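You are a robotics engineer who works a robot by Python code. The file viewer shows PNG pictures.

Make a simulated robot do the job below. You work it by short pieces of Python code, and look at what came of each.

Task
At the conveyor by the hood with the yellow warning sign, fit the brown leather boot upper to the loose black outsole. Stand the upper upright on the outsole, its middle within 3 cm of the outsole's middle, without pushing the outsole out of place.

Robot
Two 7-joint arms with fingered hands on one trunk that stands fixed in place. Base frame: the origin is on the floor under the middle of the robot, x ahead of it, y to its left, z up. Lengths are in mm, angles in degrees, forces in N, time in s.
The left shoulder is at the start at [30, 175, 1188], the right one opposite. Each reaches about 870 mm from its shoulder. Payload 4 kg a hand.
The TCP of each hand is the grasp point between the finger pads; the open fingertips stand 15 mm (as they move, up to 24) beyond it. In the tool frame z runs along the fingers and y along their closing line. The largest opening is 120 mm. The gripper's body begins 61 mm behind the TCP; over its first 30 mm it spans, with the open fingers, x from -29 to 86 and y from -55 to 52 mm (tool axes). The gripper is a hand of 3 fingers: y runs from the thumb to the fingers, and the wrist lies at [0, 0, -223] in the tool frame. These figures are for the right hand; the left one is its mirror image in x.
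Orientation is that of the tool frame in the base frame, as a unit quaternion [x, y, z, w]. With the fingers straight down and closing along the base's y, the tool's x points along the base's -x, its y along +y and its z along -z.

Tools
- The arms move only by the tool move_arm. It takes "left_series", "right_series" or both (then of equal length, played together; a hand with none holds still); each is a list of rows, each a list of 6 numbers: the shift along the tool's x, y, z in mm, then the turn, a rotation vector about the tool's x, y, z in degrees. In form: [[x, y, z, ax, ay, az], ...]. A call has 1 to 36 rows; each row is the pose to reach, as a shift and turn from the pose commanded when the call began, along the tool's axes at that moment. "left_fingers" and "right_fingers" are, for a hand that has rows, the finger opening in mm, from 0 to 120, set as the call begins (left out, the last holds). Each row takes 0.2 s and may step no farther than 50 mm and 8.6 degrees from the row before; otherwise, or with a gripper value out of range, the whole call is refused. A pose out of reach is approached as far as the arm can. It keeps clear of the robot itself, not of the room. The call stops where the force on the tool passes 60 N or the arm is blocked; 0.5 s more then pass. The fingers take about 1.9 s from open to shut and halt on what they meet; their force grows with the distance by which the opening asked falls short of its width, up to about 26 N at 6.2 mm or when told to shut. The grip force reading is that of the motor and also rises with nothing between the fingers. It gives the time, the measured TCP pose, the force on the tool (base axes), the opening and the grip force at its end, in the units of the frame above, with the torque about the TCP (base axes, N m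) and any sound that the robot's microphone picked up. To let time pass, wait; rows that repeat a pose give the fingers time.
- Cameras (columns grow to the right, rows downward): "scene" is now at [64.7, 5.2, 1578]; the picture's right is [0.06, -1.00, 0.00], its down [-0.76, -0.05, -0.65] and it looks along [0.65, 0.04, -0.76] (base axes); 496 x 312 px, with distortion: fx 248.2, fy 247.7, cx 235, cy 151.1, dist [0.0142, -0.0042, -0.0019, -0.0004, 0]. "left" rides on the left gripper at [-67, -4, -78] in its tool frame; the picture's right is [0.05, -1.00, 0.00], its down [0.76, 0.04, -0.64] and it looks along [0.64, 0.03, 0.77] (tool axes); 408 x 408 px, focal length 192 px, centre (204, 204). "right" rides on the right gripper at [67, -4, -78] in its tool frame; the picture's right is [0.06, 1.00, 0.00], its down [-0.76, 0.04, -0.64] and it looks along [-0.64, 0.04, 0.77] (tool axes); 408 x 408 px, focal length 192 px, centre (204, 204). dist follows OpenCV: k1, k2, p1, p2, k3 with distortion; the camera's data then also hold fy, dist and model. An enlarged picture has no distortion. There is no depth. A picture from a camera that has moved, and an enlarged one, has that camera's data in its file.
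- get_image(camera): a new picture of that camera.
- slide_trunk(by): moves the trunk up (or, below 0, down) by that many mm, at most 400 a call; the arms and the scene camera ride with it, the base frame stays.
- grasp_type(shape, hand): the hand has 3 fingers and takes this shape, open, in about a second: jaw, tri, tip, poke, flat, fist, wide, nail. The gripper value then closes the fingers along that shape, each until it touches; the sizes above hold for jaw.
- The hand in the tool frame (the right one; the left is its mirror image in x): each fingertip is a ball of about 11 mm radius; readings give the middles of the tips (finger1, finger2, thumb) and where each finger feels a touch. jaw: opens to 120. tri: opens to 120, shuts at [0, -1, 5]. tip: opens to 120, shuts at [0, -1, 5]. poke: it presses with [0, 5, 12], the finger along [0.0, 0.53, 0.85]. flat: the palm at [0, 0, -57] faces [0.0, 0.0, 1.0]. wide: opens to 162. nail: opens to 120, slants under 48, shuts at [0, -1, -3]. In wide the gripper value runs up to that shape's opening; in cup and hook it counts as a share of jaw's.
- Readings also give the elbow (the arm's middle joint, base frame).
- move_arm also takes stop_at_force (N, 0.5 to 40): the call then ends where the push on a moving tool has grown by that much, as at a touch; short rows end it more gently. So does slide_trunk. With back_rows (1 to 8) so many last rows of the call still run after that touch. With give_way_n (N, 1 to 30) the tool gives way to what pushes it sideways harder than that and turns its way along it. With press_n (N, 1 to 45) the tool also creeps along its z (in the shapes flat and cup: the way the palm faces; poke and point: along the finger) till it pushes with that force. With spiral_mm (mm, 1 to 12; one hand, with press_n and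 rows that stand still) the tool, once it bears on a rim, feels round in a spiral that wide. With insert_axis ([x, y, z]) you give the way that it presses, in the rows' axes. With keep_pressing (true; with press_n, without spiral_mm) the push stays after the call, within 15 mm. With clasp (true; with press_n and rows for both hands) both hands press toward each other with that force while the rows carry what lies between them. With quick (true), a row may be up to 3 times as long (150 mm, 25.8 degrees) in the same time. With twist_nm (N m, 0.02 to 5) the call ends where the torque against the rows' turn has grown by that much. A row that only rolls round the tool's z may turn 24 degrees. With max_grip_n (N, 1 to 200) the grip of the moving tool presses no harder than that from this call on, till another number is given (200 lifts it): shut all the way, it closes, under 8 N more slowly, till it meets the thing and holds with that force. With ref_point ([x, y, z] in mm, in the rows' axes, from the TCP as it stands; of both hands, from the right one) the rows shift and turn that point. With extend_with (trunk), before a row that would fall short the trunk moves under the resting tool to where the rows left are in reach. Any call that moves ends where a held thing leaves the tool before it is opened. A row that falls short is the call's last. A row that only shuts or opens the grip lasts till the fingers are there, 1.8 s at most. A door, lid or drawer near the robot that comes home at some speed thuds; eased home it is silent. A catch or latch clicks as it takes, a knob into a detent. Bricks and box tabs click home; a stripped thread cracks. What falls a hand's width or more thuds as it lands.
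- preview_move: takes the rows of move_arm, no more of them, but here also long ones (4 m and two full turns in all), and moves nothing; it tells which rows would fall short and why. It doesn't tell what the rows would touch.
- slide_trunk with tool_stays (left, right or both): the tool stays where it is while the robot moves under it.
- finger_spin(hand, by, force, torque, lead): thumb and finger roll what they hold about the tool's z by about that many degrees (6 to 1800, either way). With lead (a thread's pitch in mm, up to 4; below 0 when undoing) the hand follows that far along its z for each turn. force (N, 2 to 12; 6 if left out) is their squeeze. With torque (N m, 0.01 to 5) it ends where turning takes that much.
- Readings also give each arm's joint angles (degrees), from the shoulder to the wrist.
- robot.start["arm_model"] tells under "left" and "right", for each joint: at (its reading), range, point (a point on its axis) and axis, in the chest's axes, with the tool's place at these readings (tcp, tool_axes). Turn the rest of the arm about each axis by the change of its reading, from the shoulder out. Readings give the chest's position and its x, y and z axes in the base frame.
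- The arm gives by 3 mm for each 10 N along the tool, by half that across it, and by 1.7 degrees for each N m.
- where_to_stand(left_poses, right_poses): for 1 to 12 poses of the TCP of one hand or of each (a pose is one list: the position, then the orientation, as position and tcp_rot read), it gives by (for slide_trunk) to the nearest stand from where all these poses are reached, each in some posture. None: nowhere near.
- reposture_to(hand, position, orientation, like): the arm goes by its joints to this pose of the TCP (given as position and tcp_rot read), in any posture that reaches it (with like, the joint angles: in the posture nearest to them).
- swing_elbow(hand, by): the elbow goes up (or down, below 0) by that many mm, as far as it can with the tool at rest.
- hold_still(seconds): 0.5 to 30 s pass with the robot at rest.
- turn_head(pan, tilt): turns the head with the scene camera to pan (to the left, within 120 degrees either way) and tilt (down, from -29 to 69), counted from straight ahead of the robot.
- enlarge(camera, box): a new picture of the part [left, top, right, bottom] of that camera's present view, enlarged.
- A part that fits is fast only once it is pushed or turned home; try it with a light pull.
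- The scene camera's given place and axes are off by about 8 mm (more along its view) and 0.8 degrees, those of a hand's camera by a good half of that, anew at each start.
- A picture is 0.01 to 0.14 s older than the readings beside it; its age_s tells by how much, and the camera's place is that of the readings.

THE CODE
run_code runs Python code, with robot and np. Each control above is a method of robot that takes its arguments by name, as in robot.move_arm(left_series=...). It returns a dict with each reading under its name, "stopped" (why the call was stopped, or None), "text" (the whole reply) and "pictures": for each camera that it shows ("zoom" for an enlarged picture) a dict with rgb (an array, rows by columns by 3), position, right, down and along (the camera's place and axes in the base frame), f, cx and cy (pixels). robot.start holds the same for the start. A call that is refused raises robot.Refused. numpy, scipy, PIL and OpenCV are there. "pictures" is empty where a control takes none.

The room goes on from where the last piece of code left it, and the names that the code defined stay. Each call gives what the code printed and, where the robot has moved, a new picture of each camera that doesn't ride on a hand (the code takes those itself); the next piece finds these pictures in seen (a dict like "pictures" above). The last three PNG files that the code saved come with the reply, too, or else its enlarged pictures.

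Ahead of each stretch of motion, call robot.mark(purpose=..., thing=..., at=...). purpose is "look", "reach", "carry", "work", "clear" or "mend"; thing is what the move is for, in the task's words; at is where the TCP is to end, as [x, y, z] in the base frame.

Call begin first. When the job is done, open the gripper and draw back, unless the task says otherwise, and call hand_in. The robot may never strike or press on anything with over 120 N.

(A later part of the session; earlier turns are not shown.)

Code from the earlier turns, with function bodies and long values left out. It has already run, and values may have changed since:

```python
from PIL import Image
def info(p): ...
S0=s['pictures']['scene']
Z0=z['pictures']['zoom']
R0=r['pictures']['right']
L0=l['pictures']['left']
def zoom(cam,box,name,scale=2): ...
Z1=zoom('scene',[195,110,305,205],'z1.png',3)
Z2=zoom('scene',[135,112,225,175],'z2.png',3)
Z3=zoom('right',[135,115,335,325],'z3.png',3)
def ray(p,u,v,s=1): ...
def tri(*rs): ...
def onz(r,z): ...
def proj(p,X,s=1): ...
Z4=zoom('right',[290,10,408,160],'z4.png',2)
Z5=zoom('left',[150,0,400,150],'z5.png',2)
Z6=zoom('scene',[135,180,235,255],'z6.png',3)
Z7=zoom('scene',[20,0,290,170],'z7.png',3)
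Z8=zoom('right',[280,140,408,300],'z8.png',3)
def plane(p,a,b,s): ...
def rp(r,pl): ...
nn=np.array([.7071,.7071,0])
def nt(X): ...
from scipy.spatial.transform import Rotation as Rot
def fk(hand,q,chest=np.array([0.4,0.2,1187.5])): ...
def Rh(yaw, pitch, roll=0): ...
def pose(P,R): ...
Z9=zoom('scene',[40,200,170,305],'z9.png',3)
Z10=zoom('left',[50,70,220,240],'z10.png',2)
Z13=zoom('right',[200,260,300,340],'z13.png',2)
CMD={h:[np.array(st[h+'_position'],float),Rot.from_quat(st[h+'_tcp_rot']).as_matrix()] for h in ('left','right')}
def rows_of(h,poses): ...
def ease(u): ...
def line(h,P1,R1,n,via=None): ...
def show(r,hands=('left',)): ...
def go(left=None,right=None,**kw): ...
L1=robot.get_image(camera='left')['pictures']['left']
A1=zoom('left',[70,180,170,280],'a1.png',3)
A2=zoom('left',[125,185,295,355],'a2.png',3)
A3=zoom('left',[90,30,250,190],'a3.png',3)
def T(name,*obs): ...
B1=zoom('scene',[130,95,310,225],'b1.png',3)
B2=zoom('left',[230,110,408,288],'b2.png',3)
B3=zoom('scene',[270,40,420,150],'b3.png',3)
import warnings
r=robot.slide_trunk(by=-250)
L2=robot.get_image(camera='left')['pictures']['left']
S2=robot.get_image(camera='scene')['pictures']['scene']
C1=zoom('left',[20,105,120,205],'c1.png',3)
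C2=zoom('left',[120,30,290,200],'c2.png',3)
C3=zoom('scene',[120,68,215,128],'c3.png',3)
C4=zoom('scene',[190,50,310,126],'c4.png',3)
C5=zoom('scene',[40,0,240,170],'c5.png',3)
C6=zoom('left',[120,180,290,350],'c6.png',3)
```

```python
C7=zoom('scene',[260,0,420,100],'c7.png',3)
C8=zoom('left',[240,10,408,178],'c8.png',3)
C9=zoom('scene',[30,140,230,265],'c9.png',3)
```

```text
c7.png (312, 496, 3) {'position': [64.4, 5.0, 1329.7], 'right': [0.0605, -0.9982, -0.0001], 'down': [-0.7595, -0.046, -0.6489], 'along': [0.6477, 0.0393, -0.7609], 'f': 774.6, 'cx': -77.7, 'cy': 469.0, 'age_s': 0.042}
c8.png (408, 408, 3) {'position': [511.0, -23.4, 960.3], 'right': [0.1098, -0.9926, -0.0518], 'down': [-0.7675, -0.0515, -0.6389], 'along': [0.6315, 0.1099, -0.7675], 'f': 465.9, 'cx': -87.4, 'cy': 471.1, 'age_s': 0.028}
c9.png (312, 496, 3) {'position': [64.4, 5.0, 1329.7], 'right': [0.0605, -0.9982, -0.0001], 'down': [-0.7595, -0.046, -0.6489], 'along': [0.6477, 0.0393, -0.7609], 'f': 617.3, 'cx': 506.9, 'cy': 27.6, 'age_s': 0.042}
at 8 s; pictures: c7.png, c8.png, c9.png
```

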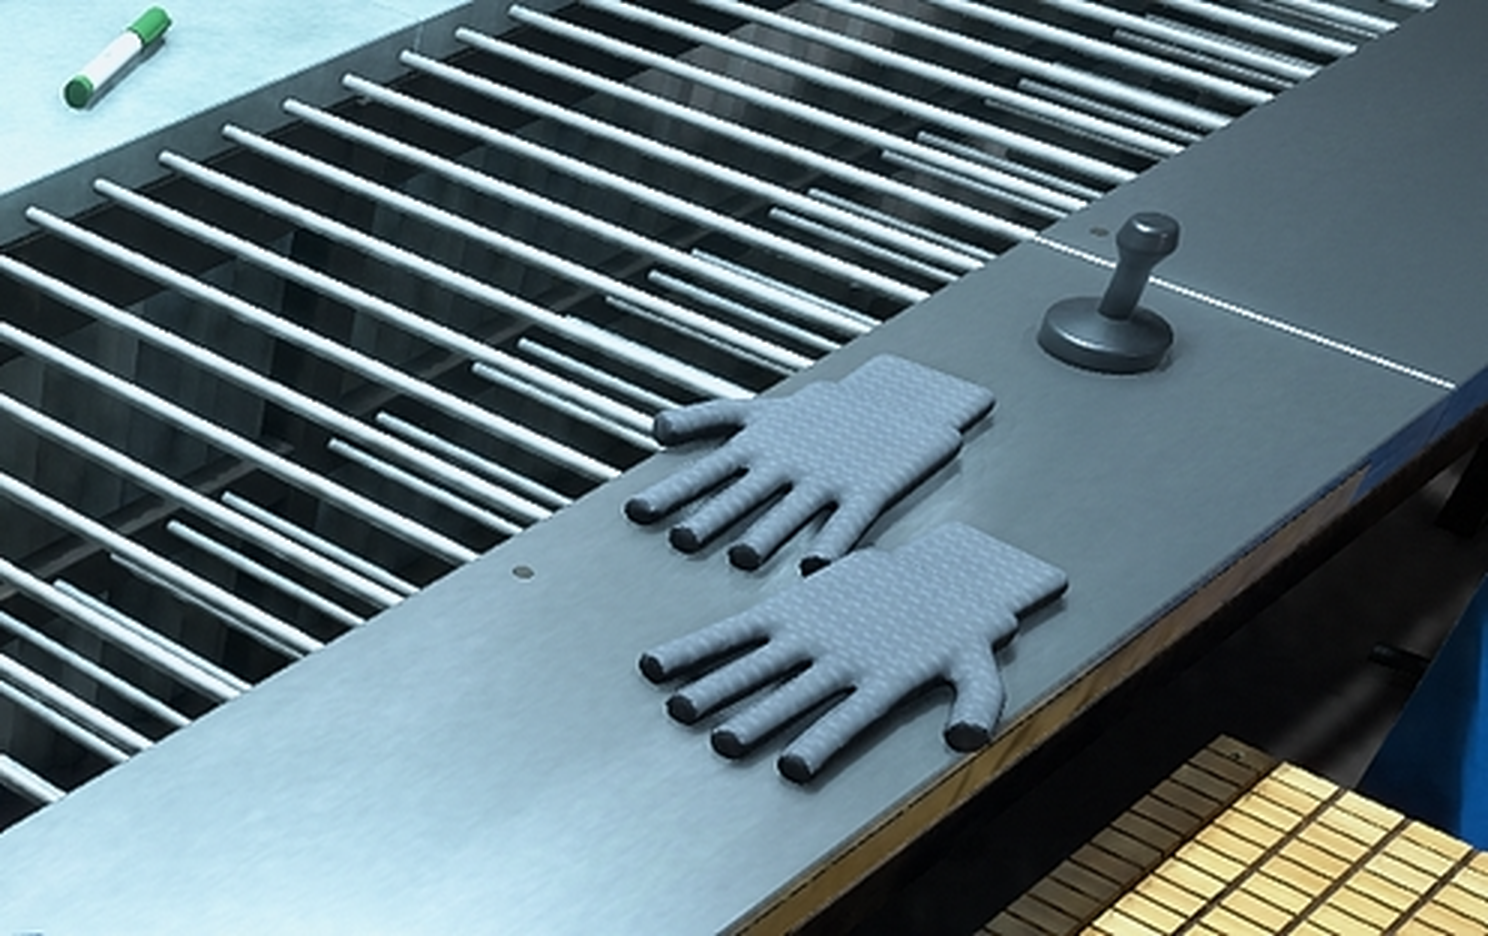

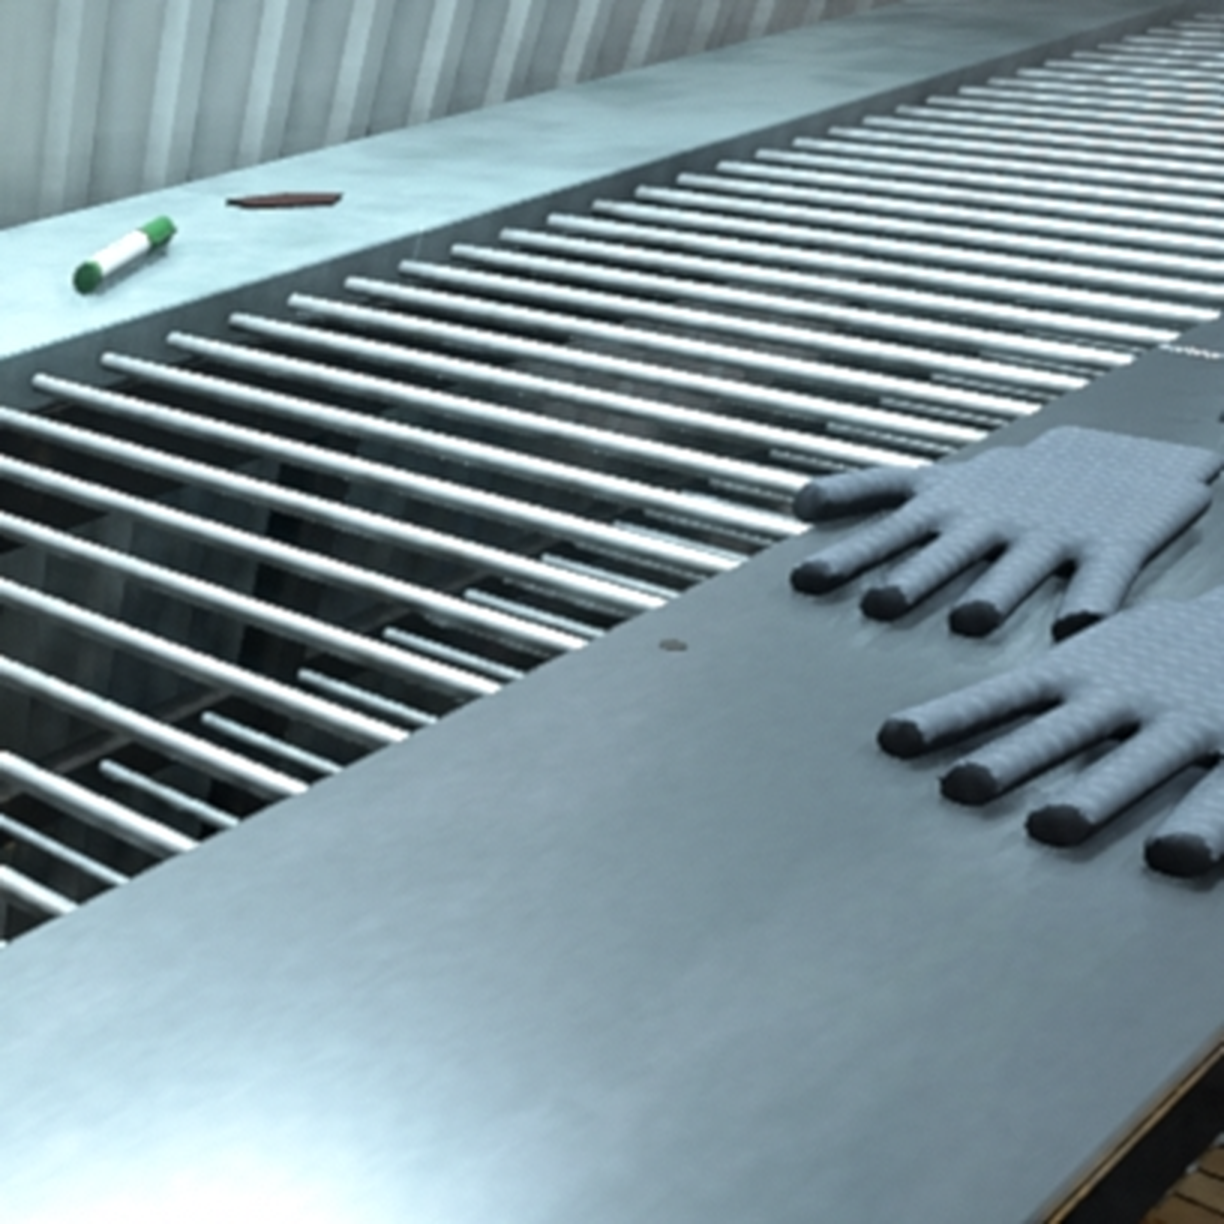

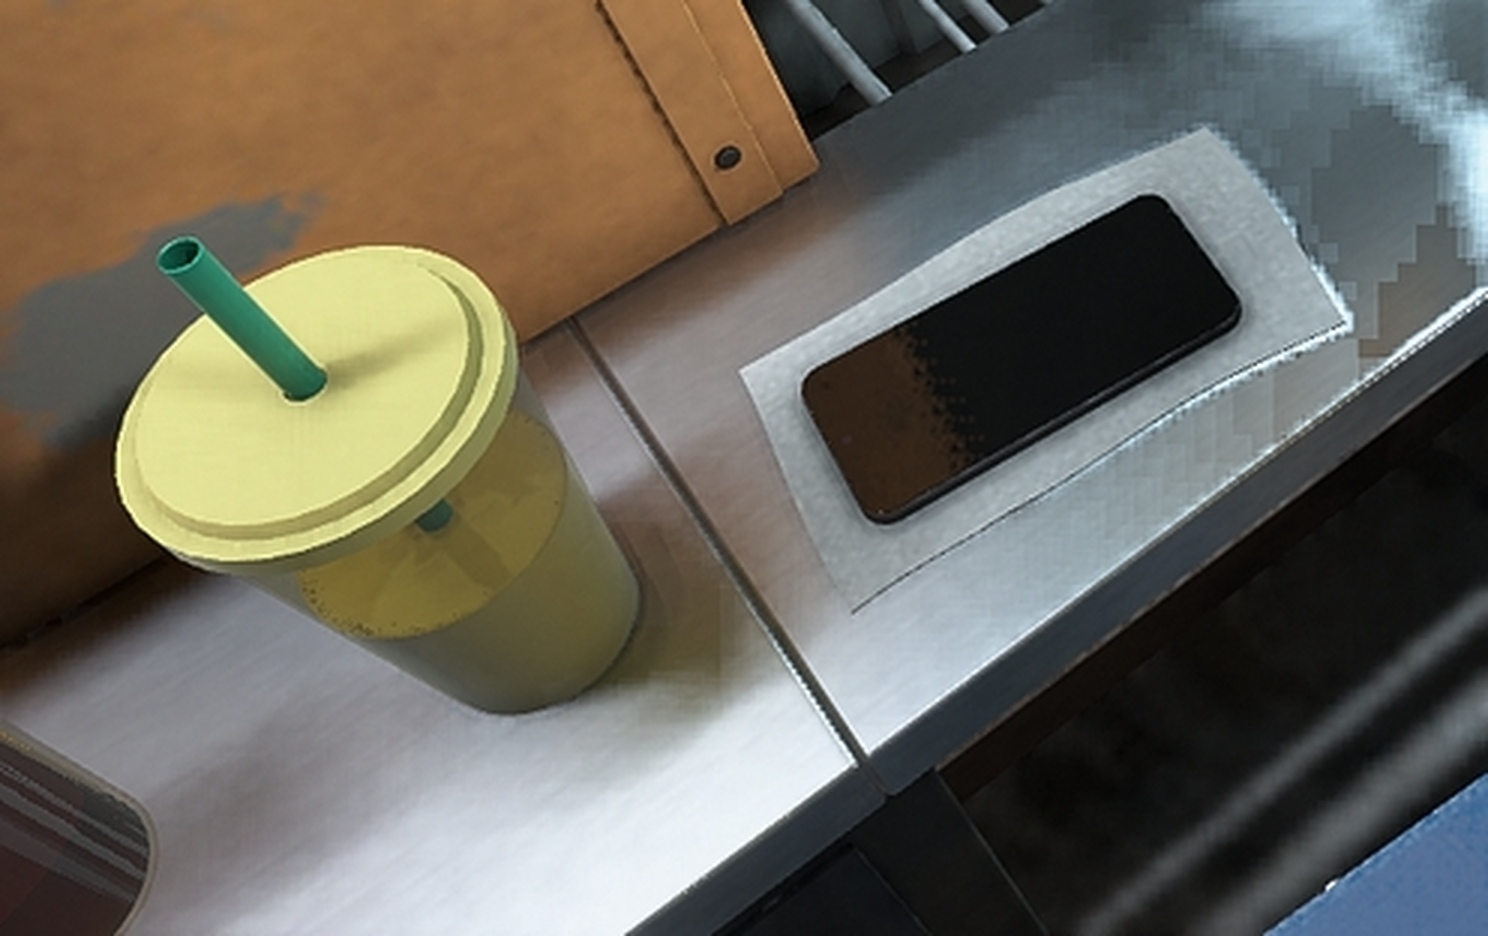

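```python
from scipy.optimize import least_squares
camof={}
for p in (S0,Z0,Z1,Z2,Z6,Z7,Z9,B1,B3): camof[id(p)]=('scene','s0')
for p in (S2,C3,C4,C5,C7,C9): camof[id(p)]=('scene','s1')
for p in (R0,Z3,Z4,Z8,Z13): camof[id(p)]=('right','r0')
for p in (L0,Z5,Z10): camof[id(p)]=('left','l0')
for p in (L1,A1,A2,A3,B2): camof[id(p)]=('left','l1')
for p in (L2,C1,C2,C6,C8): camof[id(p)]=('left','l2')
OBS={
'hole':[(Z1,681,127,3),(Z13,308,486,2),(A2,593,124,3),(C2,578,93,3),(C4,689,165,3)],
'label':[(Z1,689,189,3),(Z13,317,412,2),(A2,595,221,3),(C2,574,155,3),(C4,703,241,3)],
'collar':[(Z1,697,308,3),(Z13,313,184,2),(A2,603,403,3),(C2,583,479,3),(C4,716,422,3)],
'crease5':[(Z3,596,587,3),(A2,611,648,3),(C2,611,1174,3),(C4,715,789,3)],
'crease6':[(Z3,602,680,3),(A2,608,557,3),(C2,605,1001,3),(C4,712,682,3)],
'seamend':[(Z3,593,503,3),(A2,613,728,3),(C6,617,258,3)],
'crease1':[(Z1,722,722,3),(Z3,572,306,3),(A2,634,949,3),(C6,668,648,3)],
'screw':[(Z1,489,494,3),(Z8,119,573,3),(A2,388,514,3),(C2,274,1175,3),(Z2,1394,717,3)],
'screw2':[(B3,401,551,3),(B2,490,405,3),(C7,523,572,3),(C8,673,645,3)],
'screw3':[(B3,874,224,3),(B2,961,70,3),(C7,1099,232,3)],
'pen':[(B3,62,91,3),(A3,1189,567,3),(C7,76,95,3),(C8,86,279,3)],
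'slabel':[(Z2,662,411,3),(A1,503,468,3),(C1,520,550,3),(C3,659,427,3)],
'sg_toe':[(Z2,732,744,3),(A1,466,964,3),(C3,733,792,3)],
'sg_heelR':[(Z2,622,197,3),(A1,536,196,3),(C1,647,279,3),(C3,625,207,3)],
'sg_heelL':[(Z2,558,220,3),(A1,457,221,3),(C1,527,303,3),(C3,541,227,3)],
'sg_toeR':[(Z2,806,716,3),(A1,569,930,3),(C3,829,768,3)],
'signBR':[(Z7,1128,455,3),(A3,428,589,3)],
'signBL':[(Z2,365,116,3),(C5,641,128,3)],
'scrap':[(A3,740,733,3),(C5,1151,154,3)],
'bolt1':[(B1,77,457,3),(C5,444,455,3)],
'bolt3':[(B1,250,777,3),(C9,728,157,3)],
'paper1':[(Z6,1136,506,3),(Z4,331,305,2),(C9,1350,322,3)],
'paper2':[(Z6,945,213,3),(Z4,420,686,2),(C9,1203,127,3),(A2,22,1081,3)],
'paper3':[(Z6,513,915,3),(Z5,253,372,2),(C9,853,612,3)],
'paper4':[(Z6,346,573,3),(Z5,82,125,2),(C9,739,372,3)],
'joint':[(Z9,1302,625,3),(Z5,278,474,2),(C9,864,760,3)],
'strawb':[(Z9,842,330,3),(Z10,366,530,2),(C9,305,384,3)],
'strawt':[(Z9,765,250,3),(C9,180,256,3)],
'rod3':[(A1,302,66,3),(C1,402,218,3),(C3,277,123,3)],
'rod2':[(A1,108,156,3),(C1,112,310,3),(C3,76,208,3)],
}
CAMS=['scene','left','right']
def corr(p,x,view=None):
    cam,vw=camof[id(p)]
    R=np.array([p['right'],p['down'],p['along']],float).T
    U,_,Vt=np.linalg.svd(R);R=U@Vt
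    m=x['m'][cam]; v=x['v'].get(vw,np.zeros(6))
    q=dict(p);q['position']=np.array(p['position'])+R@m[:3]+v[:3]
    R2=Rot.from_rotvec(np.radians(v[3:])).as_matrix()@R@Rot.from_rotvec(np.radians(m[3:6])).as_matrix()
    q['right'],q['down'],q['along']=R2.T
    q['f']=p['f']*(1+m[6]/100)
    if 'fy' in p:q['fy']=p['fy']*(1+m[6]/100)
    return q
def bundle(OBS,flat=('screw','screw2','screw3','joint'),verbose=True,fs=0.3):
    names=list(OBS);views=sorted({camof[id(o[0])][1] for n in names for o in OBS[n]})
    X0=np.array([tri(*[ray(*o) for o in OBS[n]])[0] for n in names])
    def unpack(z):
        return {'m':{c:z[7*i:7*i+7] for i,c in enumerate(CAMS)},'v':{w:z[21+6*i:27+6*i] for i,w in enumerate(views)}},z[21+6*len(views):].reshape(-1,3)
    def res(z):
        x,X=unpack(z);out=[];cache={}
        for n,P in zip(names,X):
            for p,u,v,s in OBS[n]:
                if id(p) not in cache: cache[id(p)]=corr(p,x)
                out+=list((proj(cache[id(p)],P,s)-[u,v])/2.5)
        for c in CAMS:
            k=1 if c=='scene' else .6
            out+=list(x['m'][c][:3]/(6*k))+list(x['m'][c][3:6]/(.6*k))+[x['m'][c][6]/fs]
        for w in views:
            out+=list(x['v'][w][:3]/(0.5 if w[0]=='s' else 1.2))+list(x['v'][w][3:]/(.03 if w[0]=='s' else .12))
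        zs=np.array([X[names.index(n)][2] for n in flat]);out+=list((zs-zs.mean())/1.)
        return np.array(out)
    z0=np.r_[np.zeros(21+6*len(views)),X0.ravel()]
    s=least_squares(res,z0,loss='soft_l1',x_scale='jac');x,X=unpack(s.x)
    cov=np.linalg.inv(s.jac.T@s.jac);sd=np.sqrt(np.diag(cov))[21+6*len(views):].reshape(-1,3)
    if verbose:
        print('cost',s.cost)
        for c in CAMS:print(c,x['m'][c].round(2))
        for w in views:print(w,x['v'][w].round(2))
        for n,P,d in zip(names,X,sd):print(n,P.round(1),'sd',d.round(1),'nt',nt(P)[:2],[int(np.linalg.norm(proj(corr(p,x),P,s_)-[u,v])) for p,u,v,s_ in OBS[n]])
    return x,dict(zip(names,X))
XC,PT=bundle(OBS)
```

```text
cost 25.090516382623647
scene [-1.51 -2.64 14.2  -0.58  0.28  0.32  0.11]
left [ 0.12 -1.89  7.71  0.14  0.25 -0.48  0.03]
right [-0.82 -4.33 -9.28  0.02  0.02 -0.12 -0.07]
l0 [-0.19  0.39 -0.01  0.03  0.01  0.03]
l1 [ 0.38 -0.01  0.11  0.01 -0.03 -0.07]
l2 [ 0.08 -0.32 -0.08 -0.02  0.01  0.04]
r0 [-0.51 -0.12  0.09 -0.01  0.    0.01]
s0 [-0.11  0.03 -0.05 -0.    0.01  0.  ]
s1 [ 0.15 -0.02  0.03  0.   -0.01 -0.  ]
hole [765.   11.4 911.2] sd [2.4 3.  2.2] nt [549.  532.9] [0, 1, 0, 0, 0]
label [731.7   7.5 911.2] sd [2.3 2.9 2.2] nt [522.7 512.1] [0, 0, 0, 0, 0]
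collar [690.7   2.5 889.1] sd [2.2 2.9 2.2] nt [490.2 486.7] [0, 0, 2, 0, 0]
crease5 [659.3  -1.1 802.5] sd [2.4 2.9 2.8] nt [465.4 467. ] [1, 1, 1, 0]
crease6 [678.8   1.2 820.2] sd [2.4 2.9 2.6] nt [480.8 479.1] [1, 0, 2, 2]
seamend [642.6  -3.  783.9] sd [2.5 2.9 3.2] nt [452.2 456.5] [1, 0, 0]
crease1 [591.2 -14.5 760.9] sd [2.3 2.8 3.6] nt [407.8 428.3] [1, 1, 3, 4]
screw [728.4  89.8 721.4] sd [2.4 3.2 2.9] nt [578.6 451.6] [0, 0, 2, 0, 1]
screw2 [1116.2 -300.7  721.2] sd [5.1 4.2 2.9] nt [ 576.6 1001.9] [0, 1, 0, 0]
screw3 [1504.  -691.4  721.3] sd [9.  6.6 3. ] nt [ 574.5 1552.4] [0, 1, 0]
pen [1651.2 -103.9  728.6] sd [11.   5.8  4.9] nt [1094.1 1241.1] [1, 1, 0, 0]
slabel [828.1 324.2 730.6] sd [2.6 3.8 3. ] nt [814.8 356.3] [1, 2, 0, 0]
sg_toe [700.7 276.5 730.2] sd [2.4 3.4 3.1] nt [691. 300.] [2, 1, 0]
sg_heelR [921.2 356.8 728.8] sd [3.  4.2 3.2] nt [903.7 399.1] [1, 1, 0, 3]
sg_heelL [909.6 375.  729.7] sd [3.  4.2 3.2] nt [908.4 378. ] [0, 0, 0, 0]
sg_toeR [710.8 257.2 729.3] sd [2.4 3.4 3.1] nt [684.5 320.7] [6, 1, 0]
signBR [ 729.5   71.2 1111.8] sd [4.4 3.4 2.8] nt [566.2 465.5] [1, 0]
signBL [ 554.2  248.5 1112. ] sd [3.  3.  2.5] nt [567.6 216.2] [0, 0]
scrap [1402.   185.8  729.6] sd [24.   7.2 12.6] nt [1122.8  860. ] [0, 0]
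bolt1 [ 488.3  331.1 1021.7] sd [3.7 3.6 3.4] nt [579.4 111.2] [0, 0]
bolt3 [487.2 329.4 764.5] sd [5.  4.7 7.3] nt [577.4 111.6] [0, 0]
paper1 [452.6  93.1 722.3] sd [2.1 2.8 3.4] nt [385.9 254.2] [2, 0, 3]
paper2 [544.  162.5 722.3] sd [2.1 3.  3.2] nt [499.6 269.8] [1, 1, 1, 1]
paper3 [328.6 246.7 723.9] sd [2.2 2.9 3.2] nt [406.8  57.9] [0, 0, 1]
paper4 [416.  312.5 731. ] sd [2.  3.4 4.5] nt [515.2  73.2] [2, 3, 3]
joint [279.5 230.1 721.3] sd [2.3 2.9 2.8] nt [360.4  34.9] [2, 3, 1]
strawb [318.6 351.6 880.5] sd [2.3 3.  2.1] nt [473.9 -23.4] [0, 0, 0]
strawt [319.1 352.3 941.1] sd [2.9 3.6 3.6] nt [474.7 -23.5] [0, 0]
rod3 [992.4 477.7 702.5] sd [3.8 4.9 3.7] nt [1039.5  364. ] [2, 1, 0]
rod2 [949.7 519.8 702.6] sd [3.5 4.9 3.7] nt [1039.1  304. ] [1, 0, 1]
at 8 s; pictures: none, as the robot has not moved
```

```python
import cv2
def cp(p): return corr(p,XC)
def ortho(p,O,yaw,z,a=(-180,180),b=(-80,80),k=4):
    q=cp(p);u=np.array([np.cos(np.radians(yaw)),np.sin(np.radians(yaw)),0]);w=np.array([-u[1],u[0],0])
    A,B=np.meshgrid(np.arange(a[0]*k,a[1]*k)/k,np.arange(b[1]*k,b[0]*k,-1)/k)
    X=np.array([O[0],O[1],z])+A[...,None]*u+B[...,None]*w-q['position']
    d=X@q['along'];mx=q['cx']+q['f']*(X@q['right'])/d-.5;my=q['cy']+q['f']*(X@q['down'])/d-.5
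    im=cv2.remap(p['rgb'],mx.astype('f4'),my.astype('f4'),cv2.INTER_CUBIC)
    im=(255*(im/255.)**.6).astype('u1')
    for t in range(a[0],a[1],20):
        x=(t-a[0])*k;cv2.line(im,(x,0),(x,12),(255,0,0),1);cv2.putText(im,str(t),(x-12,26),0,.45,(255,0,0),1)
    for t in range(b[0],b[1],20):
        y=(b[1]-t)*k;cv2.line(im,(0,y),(12,y),(255,0,0),1);cv2.putText(im,str(t),(14,y+4),0,.45,(255,0,0),1)
    cv2.line(im,(0,b[1]*k),(im.shape[1],b[1]*k),(255,255,0),1);cv2.line(im,(-a[0]*k,0),(-a[0]*k,im.shape[0]),(255,255,0),1)
    return im
SM=np.array([810.6,316.4]);SY=25.3
Image.fromarray(np.vstack([ortho(Z2,SM,SY,730),ortho(C3,SM,SY,730)])).save('o1.png')
BM=np.array([670,0.2]);BY=6.7
Image.fromarray(np.vstack([ortho(C6,BM,BY,732),ortho(A2,BM,BY,884)])).save('o2.png')
Image.fromarray(np.vstack([ortho(Z3,BM,BY,732),ortho(Z1,BM,BY,732)])).save('o3.png')
```

```text
at 8 s; pictures: o1.png, o2.png, o3.png
```

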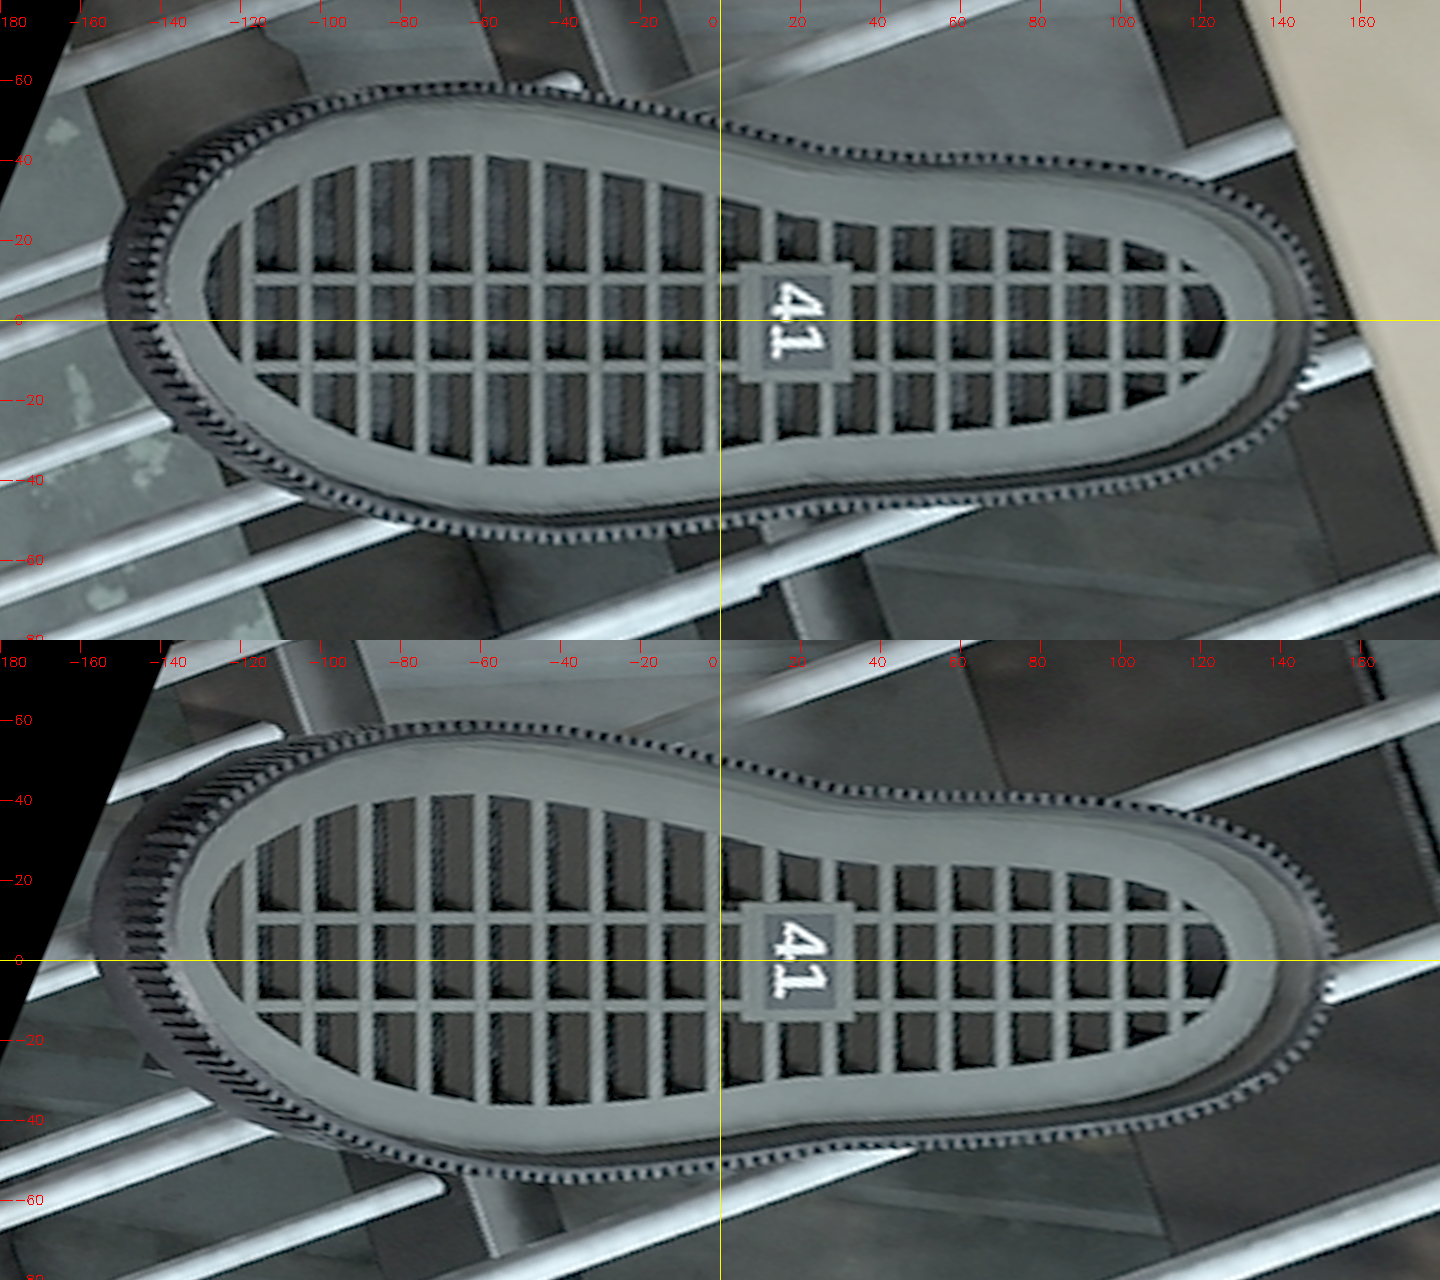

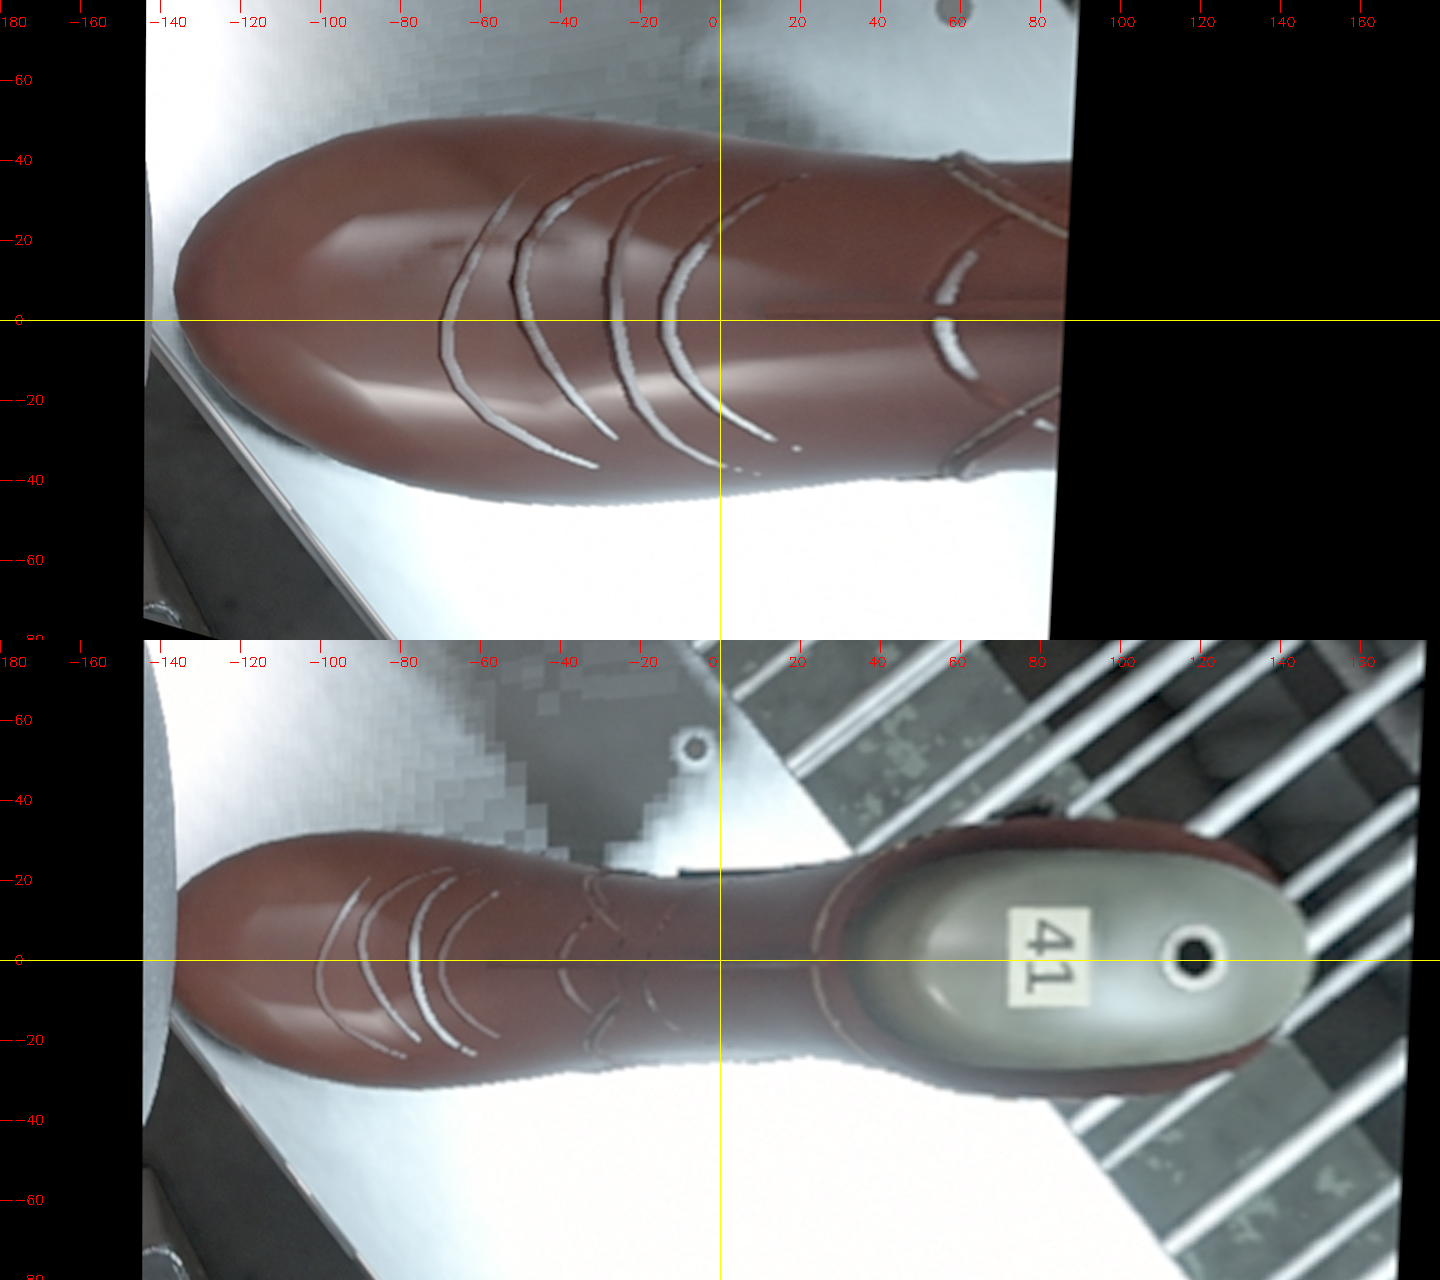

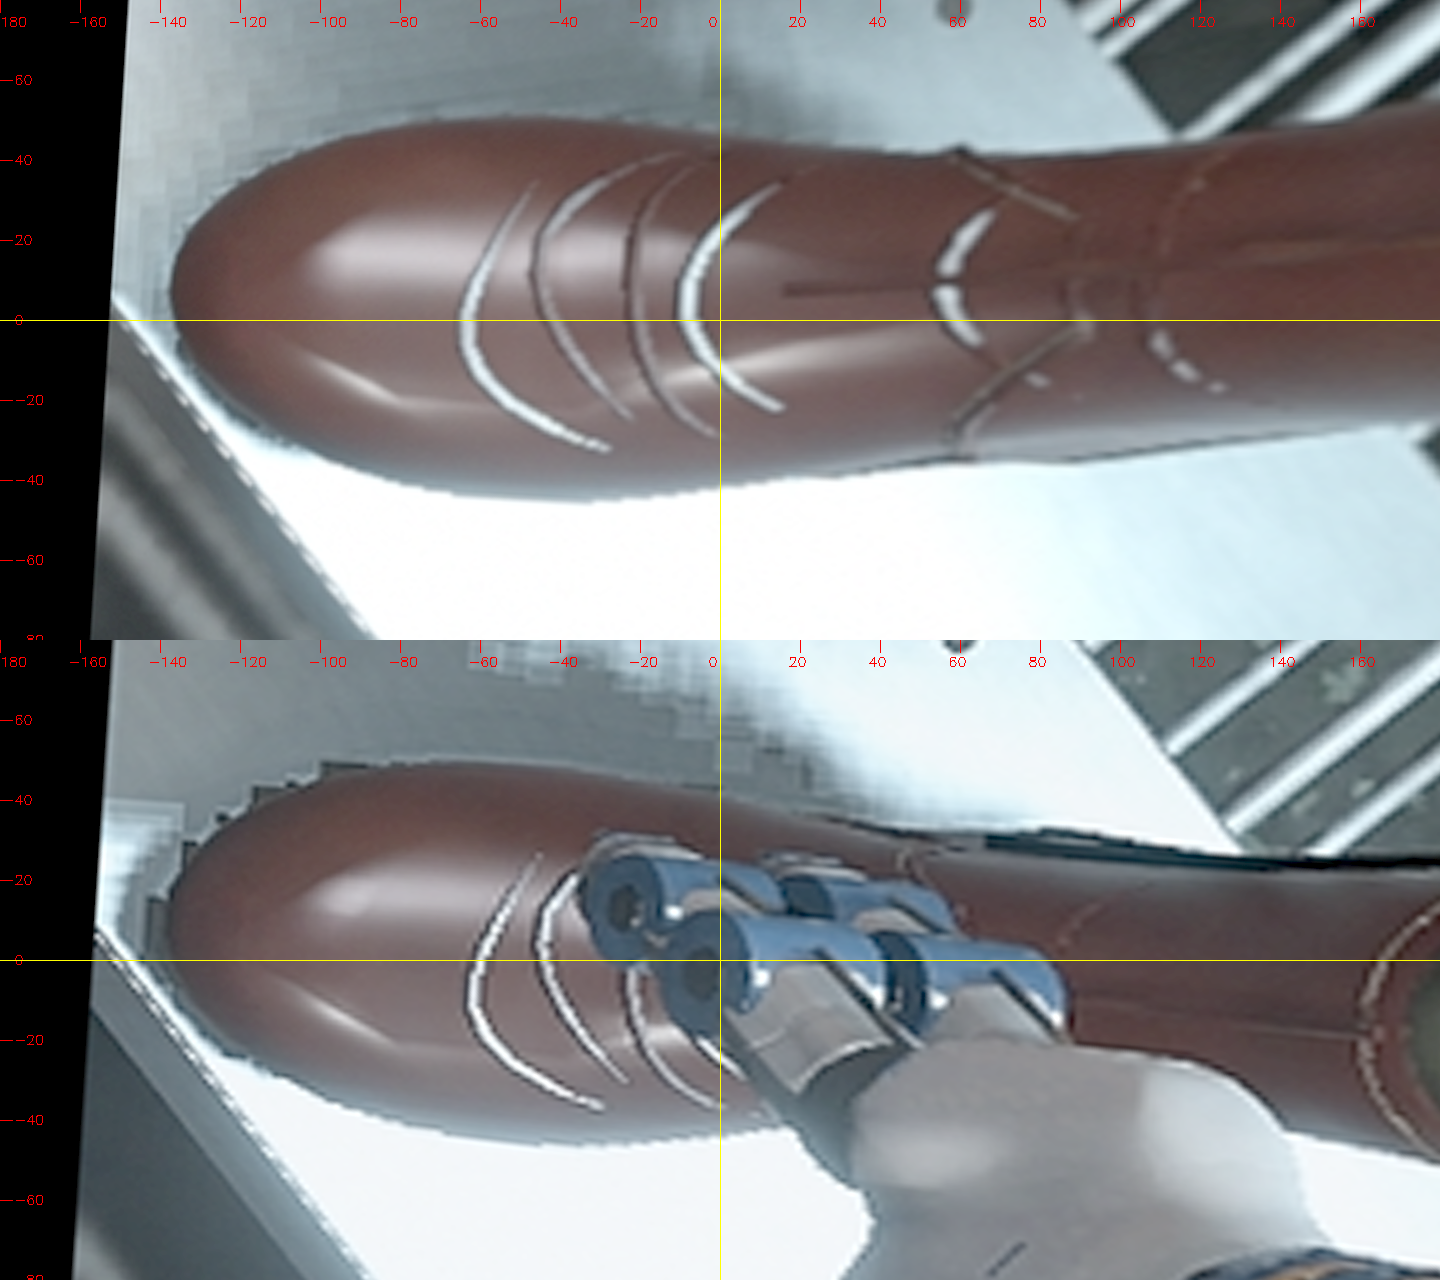

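```python
SM=np.array([810.6,315.9])
def U(y): return np.array([np.cos(np.radians(y)),np.sin(np.radians(y))])
def tcp_at(M,yaw,s,z,p=8): return (np.r_[M+s*U(yaw),z],Rh(yaw,p))
for s in (40,45,50,55,60,65):
    seq=[tcp_at(BM,BY,s,853),tcp_at(BM,BY,s,890),tcp_at(SM,SY,s,890),tcp_at(SM,SY,s,860)]
    pv=robot.preview_move(left_series=rows_of('left',seq))
    P,R=seq[-1];print(s,np.linalg.norm(P-222.6*R[:,2]-[30.3,175.2,940]).round(1),pv['text'].split('left fingertips')[0])
```

```text
40 622.4 every row is in reach

45 627.1 every row is in reach

50 631.8 every row is in reach

55 636.5 every row is in reach

60 641.2 every row is in reach

65 645.9 every row is in reach
at 8 s; pictures: scene
```

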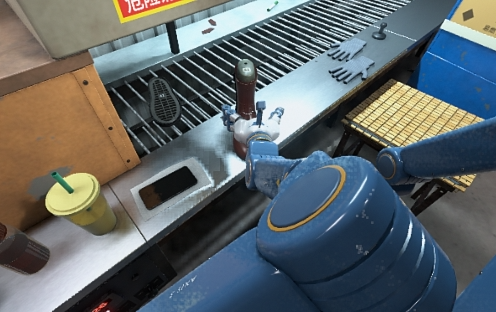

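```python
for uv in [(460,270),(900,122)]: print('hood bottom',nt(rp(ray(cp(C5),*uv,3),(nn*567,nn))))
for uv in [(487,355),(745,895),(492,345)]:
    X=rp(ray(cp(C5),*uv,3),(nn*580,nn));print('housing edge',X,nt(X))
CMD['left']=[np.array([574.5,-12.0,880.0]),Rh(7.0,10.2)]
G=tcp_at(BM,BY,46,853)
robot.mark(purpose="reach",thing="brown leather boot upper",at=G[0].round().tolist())
r=go(line('left',G[0],G[1],9),left_fingers=104);show(r);print(G[0])
L3=robot.get_image(camera='left')['pictures']['left'];print(info(L3));camof[id(L3)]=('left','l3')
Image.fromarray(L3['rgb']).resize((1224,1224),Image.LANCZOS).save('l3.png')
D1=zoom('scene',[190,50,310,126],'d1.png',3);camof[id(D1)]=('scene','s2')
```

```text
hood bottom [ 567.   141.7 1087.1]
hood bottom [ 567.   314.3 1086.5]
housing edge [ 509.1  311.1 1050.4] [ 580.   140.  1050.4]
housing edge [508.8 311.4 728.2] [580.  139.6 728.2]
housing edge [ 511.3  309.  1053.1] [ 580.   143.  1053.1]
stopped None clock 10.6 chest [-0.6, -0.2, 937.8]
left [715.7, 5.3, 851.8] ypr [ 7.1  7.8 -0.1] F [-0.3, -0.2, 0.9] T [-0.01, 0.0, 0.01] open 103.7 grip 0.1
  q [-53.6, 78.2, -54.0, 88.6, 42.6, -33.7, 96.0] elbow [246.7, -42.4, 1067.2] tips [[-15.3, 61.5, 4.8], [15.2, 62.0, 4.9], [-0.3, -64.2, 2.6]]
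[715.68584988   5.56685391 853.        ]
{'position': [648.3, -7.6, 928.1], 'right': [0.1135, -0.9923, -0.0505], 'down': [-0.7419, -0.0508, -0.6686], 'along': [0.6609, 0.1133, -0.7419], 'f': 191.8, 'cx': 204.0, 'cy': 204.0, 'age_s': 0.035}
d1.png (312, 496, 3) {'position': [64.6, 5.0, 1327.9], 'right': [0.0605, -0.9982, -0.0001], 'down': [-0.7596, -0.0459, -0.6488], 'along': [0.6476, 0.0393, -0.761], 'f': 1021.0, 'cx': 186.3, 'cy': 414.7, 'age_s': 0.049}
at 11 s; pictures: scene, l3.png, d1.png
```

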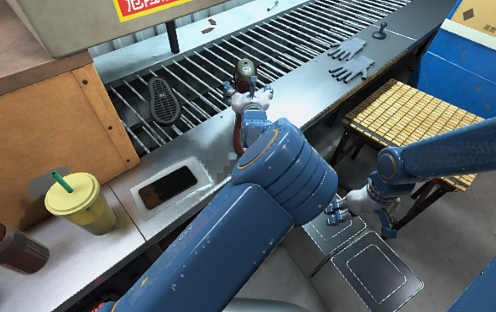

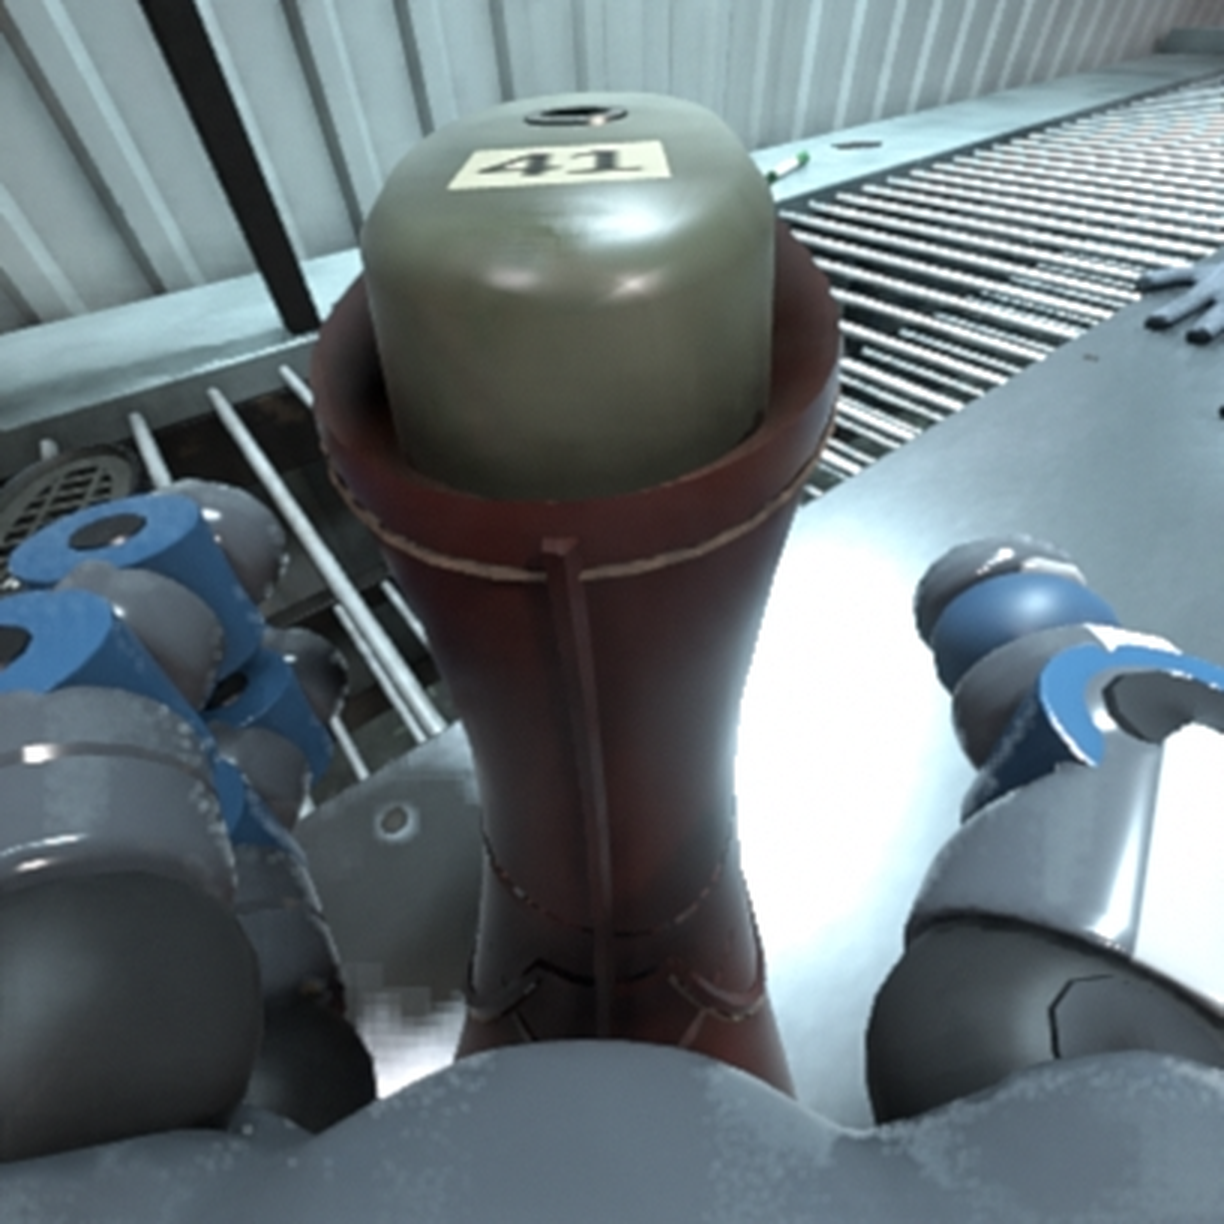

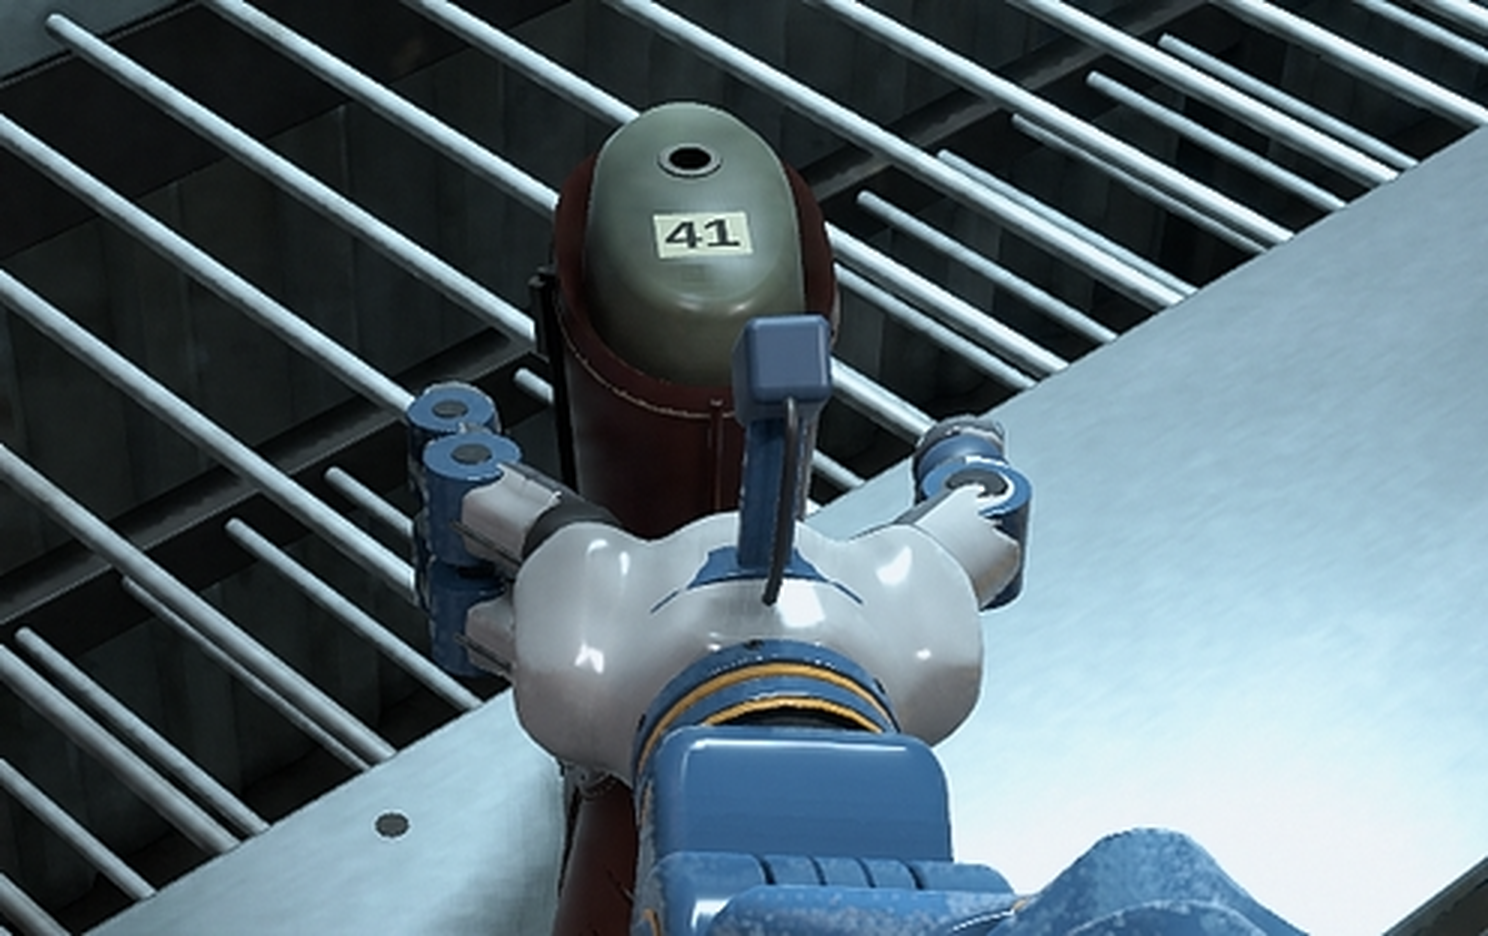

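```python
for n,uv in (('hole',(576,114)),('label',(562,163)),('collar',(563,577)),('screw',(393,821))):
    print(n,proj(cp(L3),PT[n],3).round(),uv)
r=go([tuple(CMD['left'])],left_fingers=0);show(r);print(r['text'].split('right_position')[0])
L4=robot.get_image(camera='left')['pictures']['left'];camof[id(L4)]=('left','l4')
Image.fromarray(L4['rgb']).resize((1224,1224),Image.LANCZOS).save('l4.png')
D2=zoom('scene',[190,50,310,126],'d2.png',3);camof[id(D2)]=('scene','s2')
```

```text
hole [580. 105.] (576, 114)
label [569. 152.] (562, 163)
collar [572. 567.] (563, 577)
screw [395. 820.] (393, 821)
stopped None clock 13.5 chest [-0.5, -0.1, 937.8]
left [715.9, 5.8, 851.7] ypr [ 7.2  7.8 -0. ] F [1.0, 0.1, 0.1] T [0.01, -0.02, 0.07] open 52.3 grip 26.1
  q [-53.6, 78.2, -54.0, 88.6, 42.8, -33.6, 95.9] elbow [246.7, -42.4, 1067.2] tips [[-15.0, 39.8, 4.5], [14.6, 38.0, 4.7], [0.4, -34.2, 2.7]]
clock: 13.5
left_position: [715.9, 5.8, 851.7]
left_tcp_rot: [-0.047, 0.752, 0.041, 0.656]
left_contact_force: [1.0, 0.1, 0.1]
left_mean force: [0.13, 0.56, -0.02]
left_torque: [0.01, -0.02, 0.07]
left_opening: 52.3
left_finger_force: 26.1
left_shape: jaw
left_fingertips: [[-15.0, 39.8, 4.5], [14.6, 38.0, 4.7], [0.4, -34.2, 2.7]]
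left_touch: [[-16.4, 31.4, 5.5], [15.6, 30.0, 6.0], [-0.1, -27.3, 5.0]]
left_joint angles: [-53.6, 78.2, -54.0, 88.6, 42.8, -33.6, 95.9]
left_elbow: [246.7, -42.4, 1067.2]

d2.png (312, 496, 3) {'position': [64.8, 5.1, 1327.9], 'right': [0.0604, -0.9982, 0.0], 'down': [-0.7597, -0.046, -0.6486], 'along': [0.6475, 0.0392, -0.7611], 'f': 1021.0, 'cx': 186.3, 'cy': 414.7, 'age_s': 0.042}
at 14 s; pictures: scene, l4.png, d2.png
```

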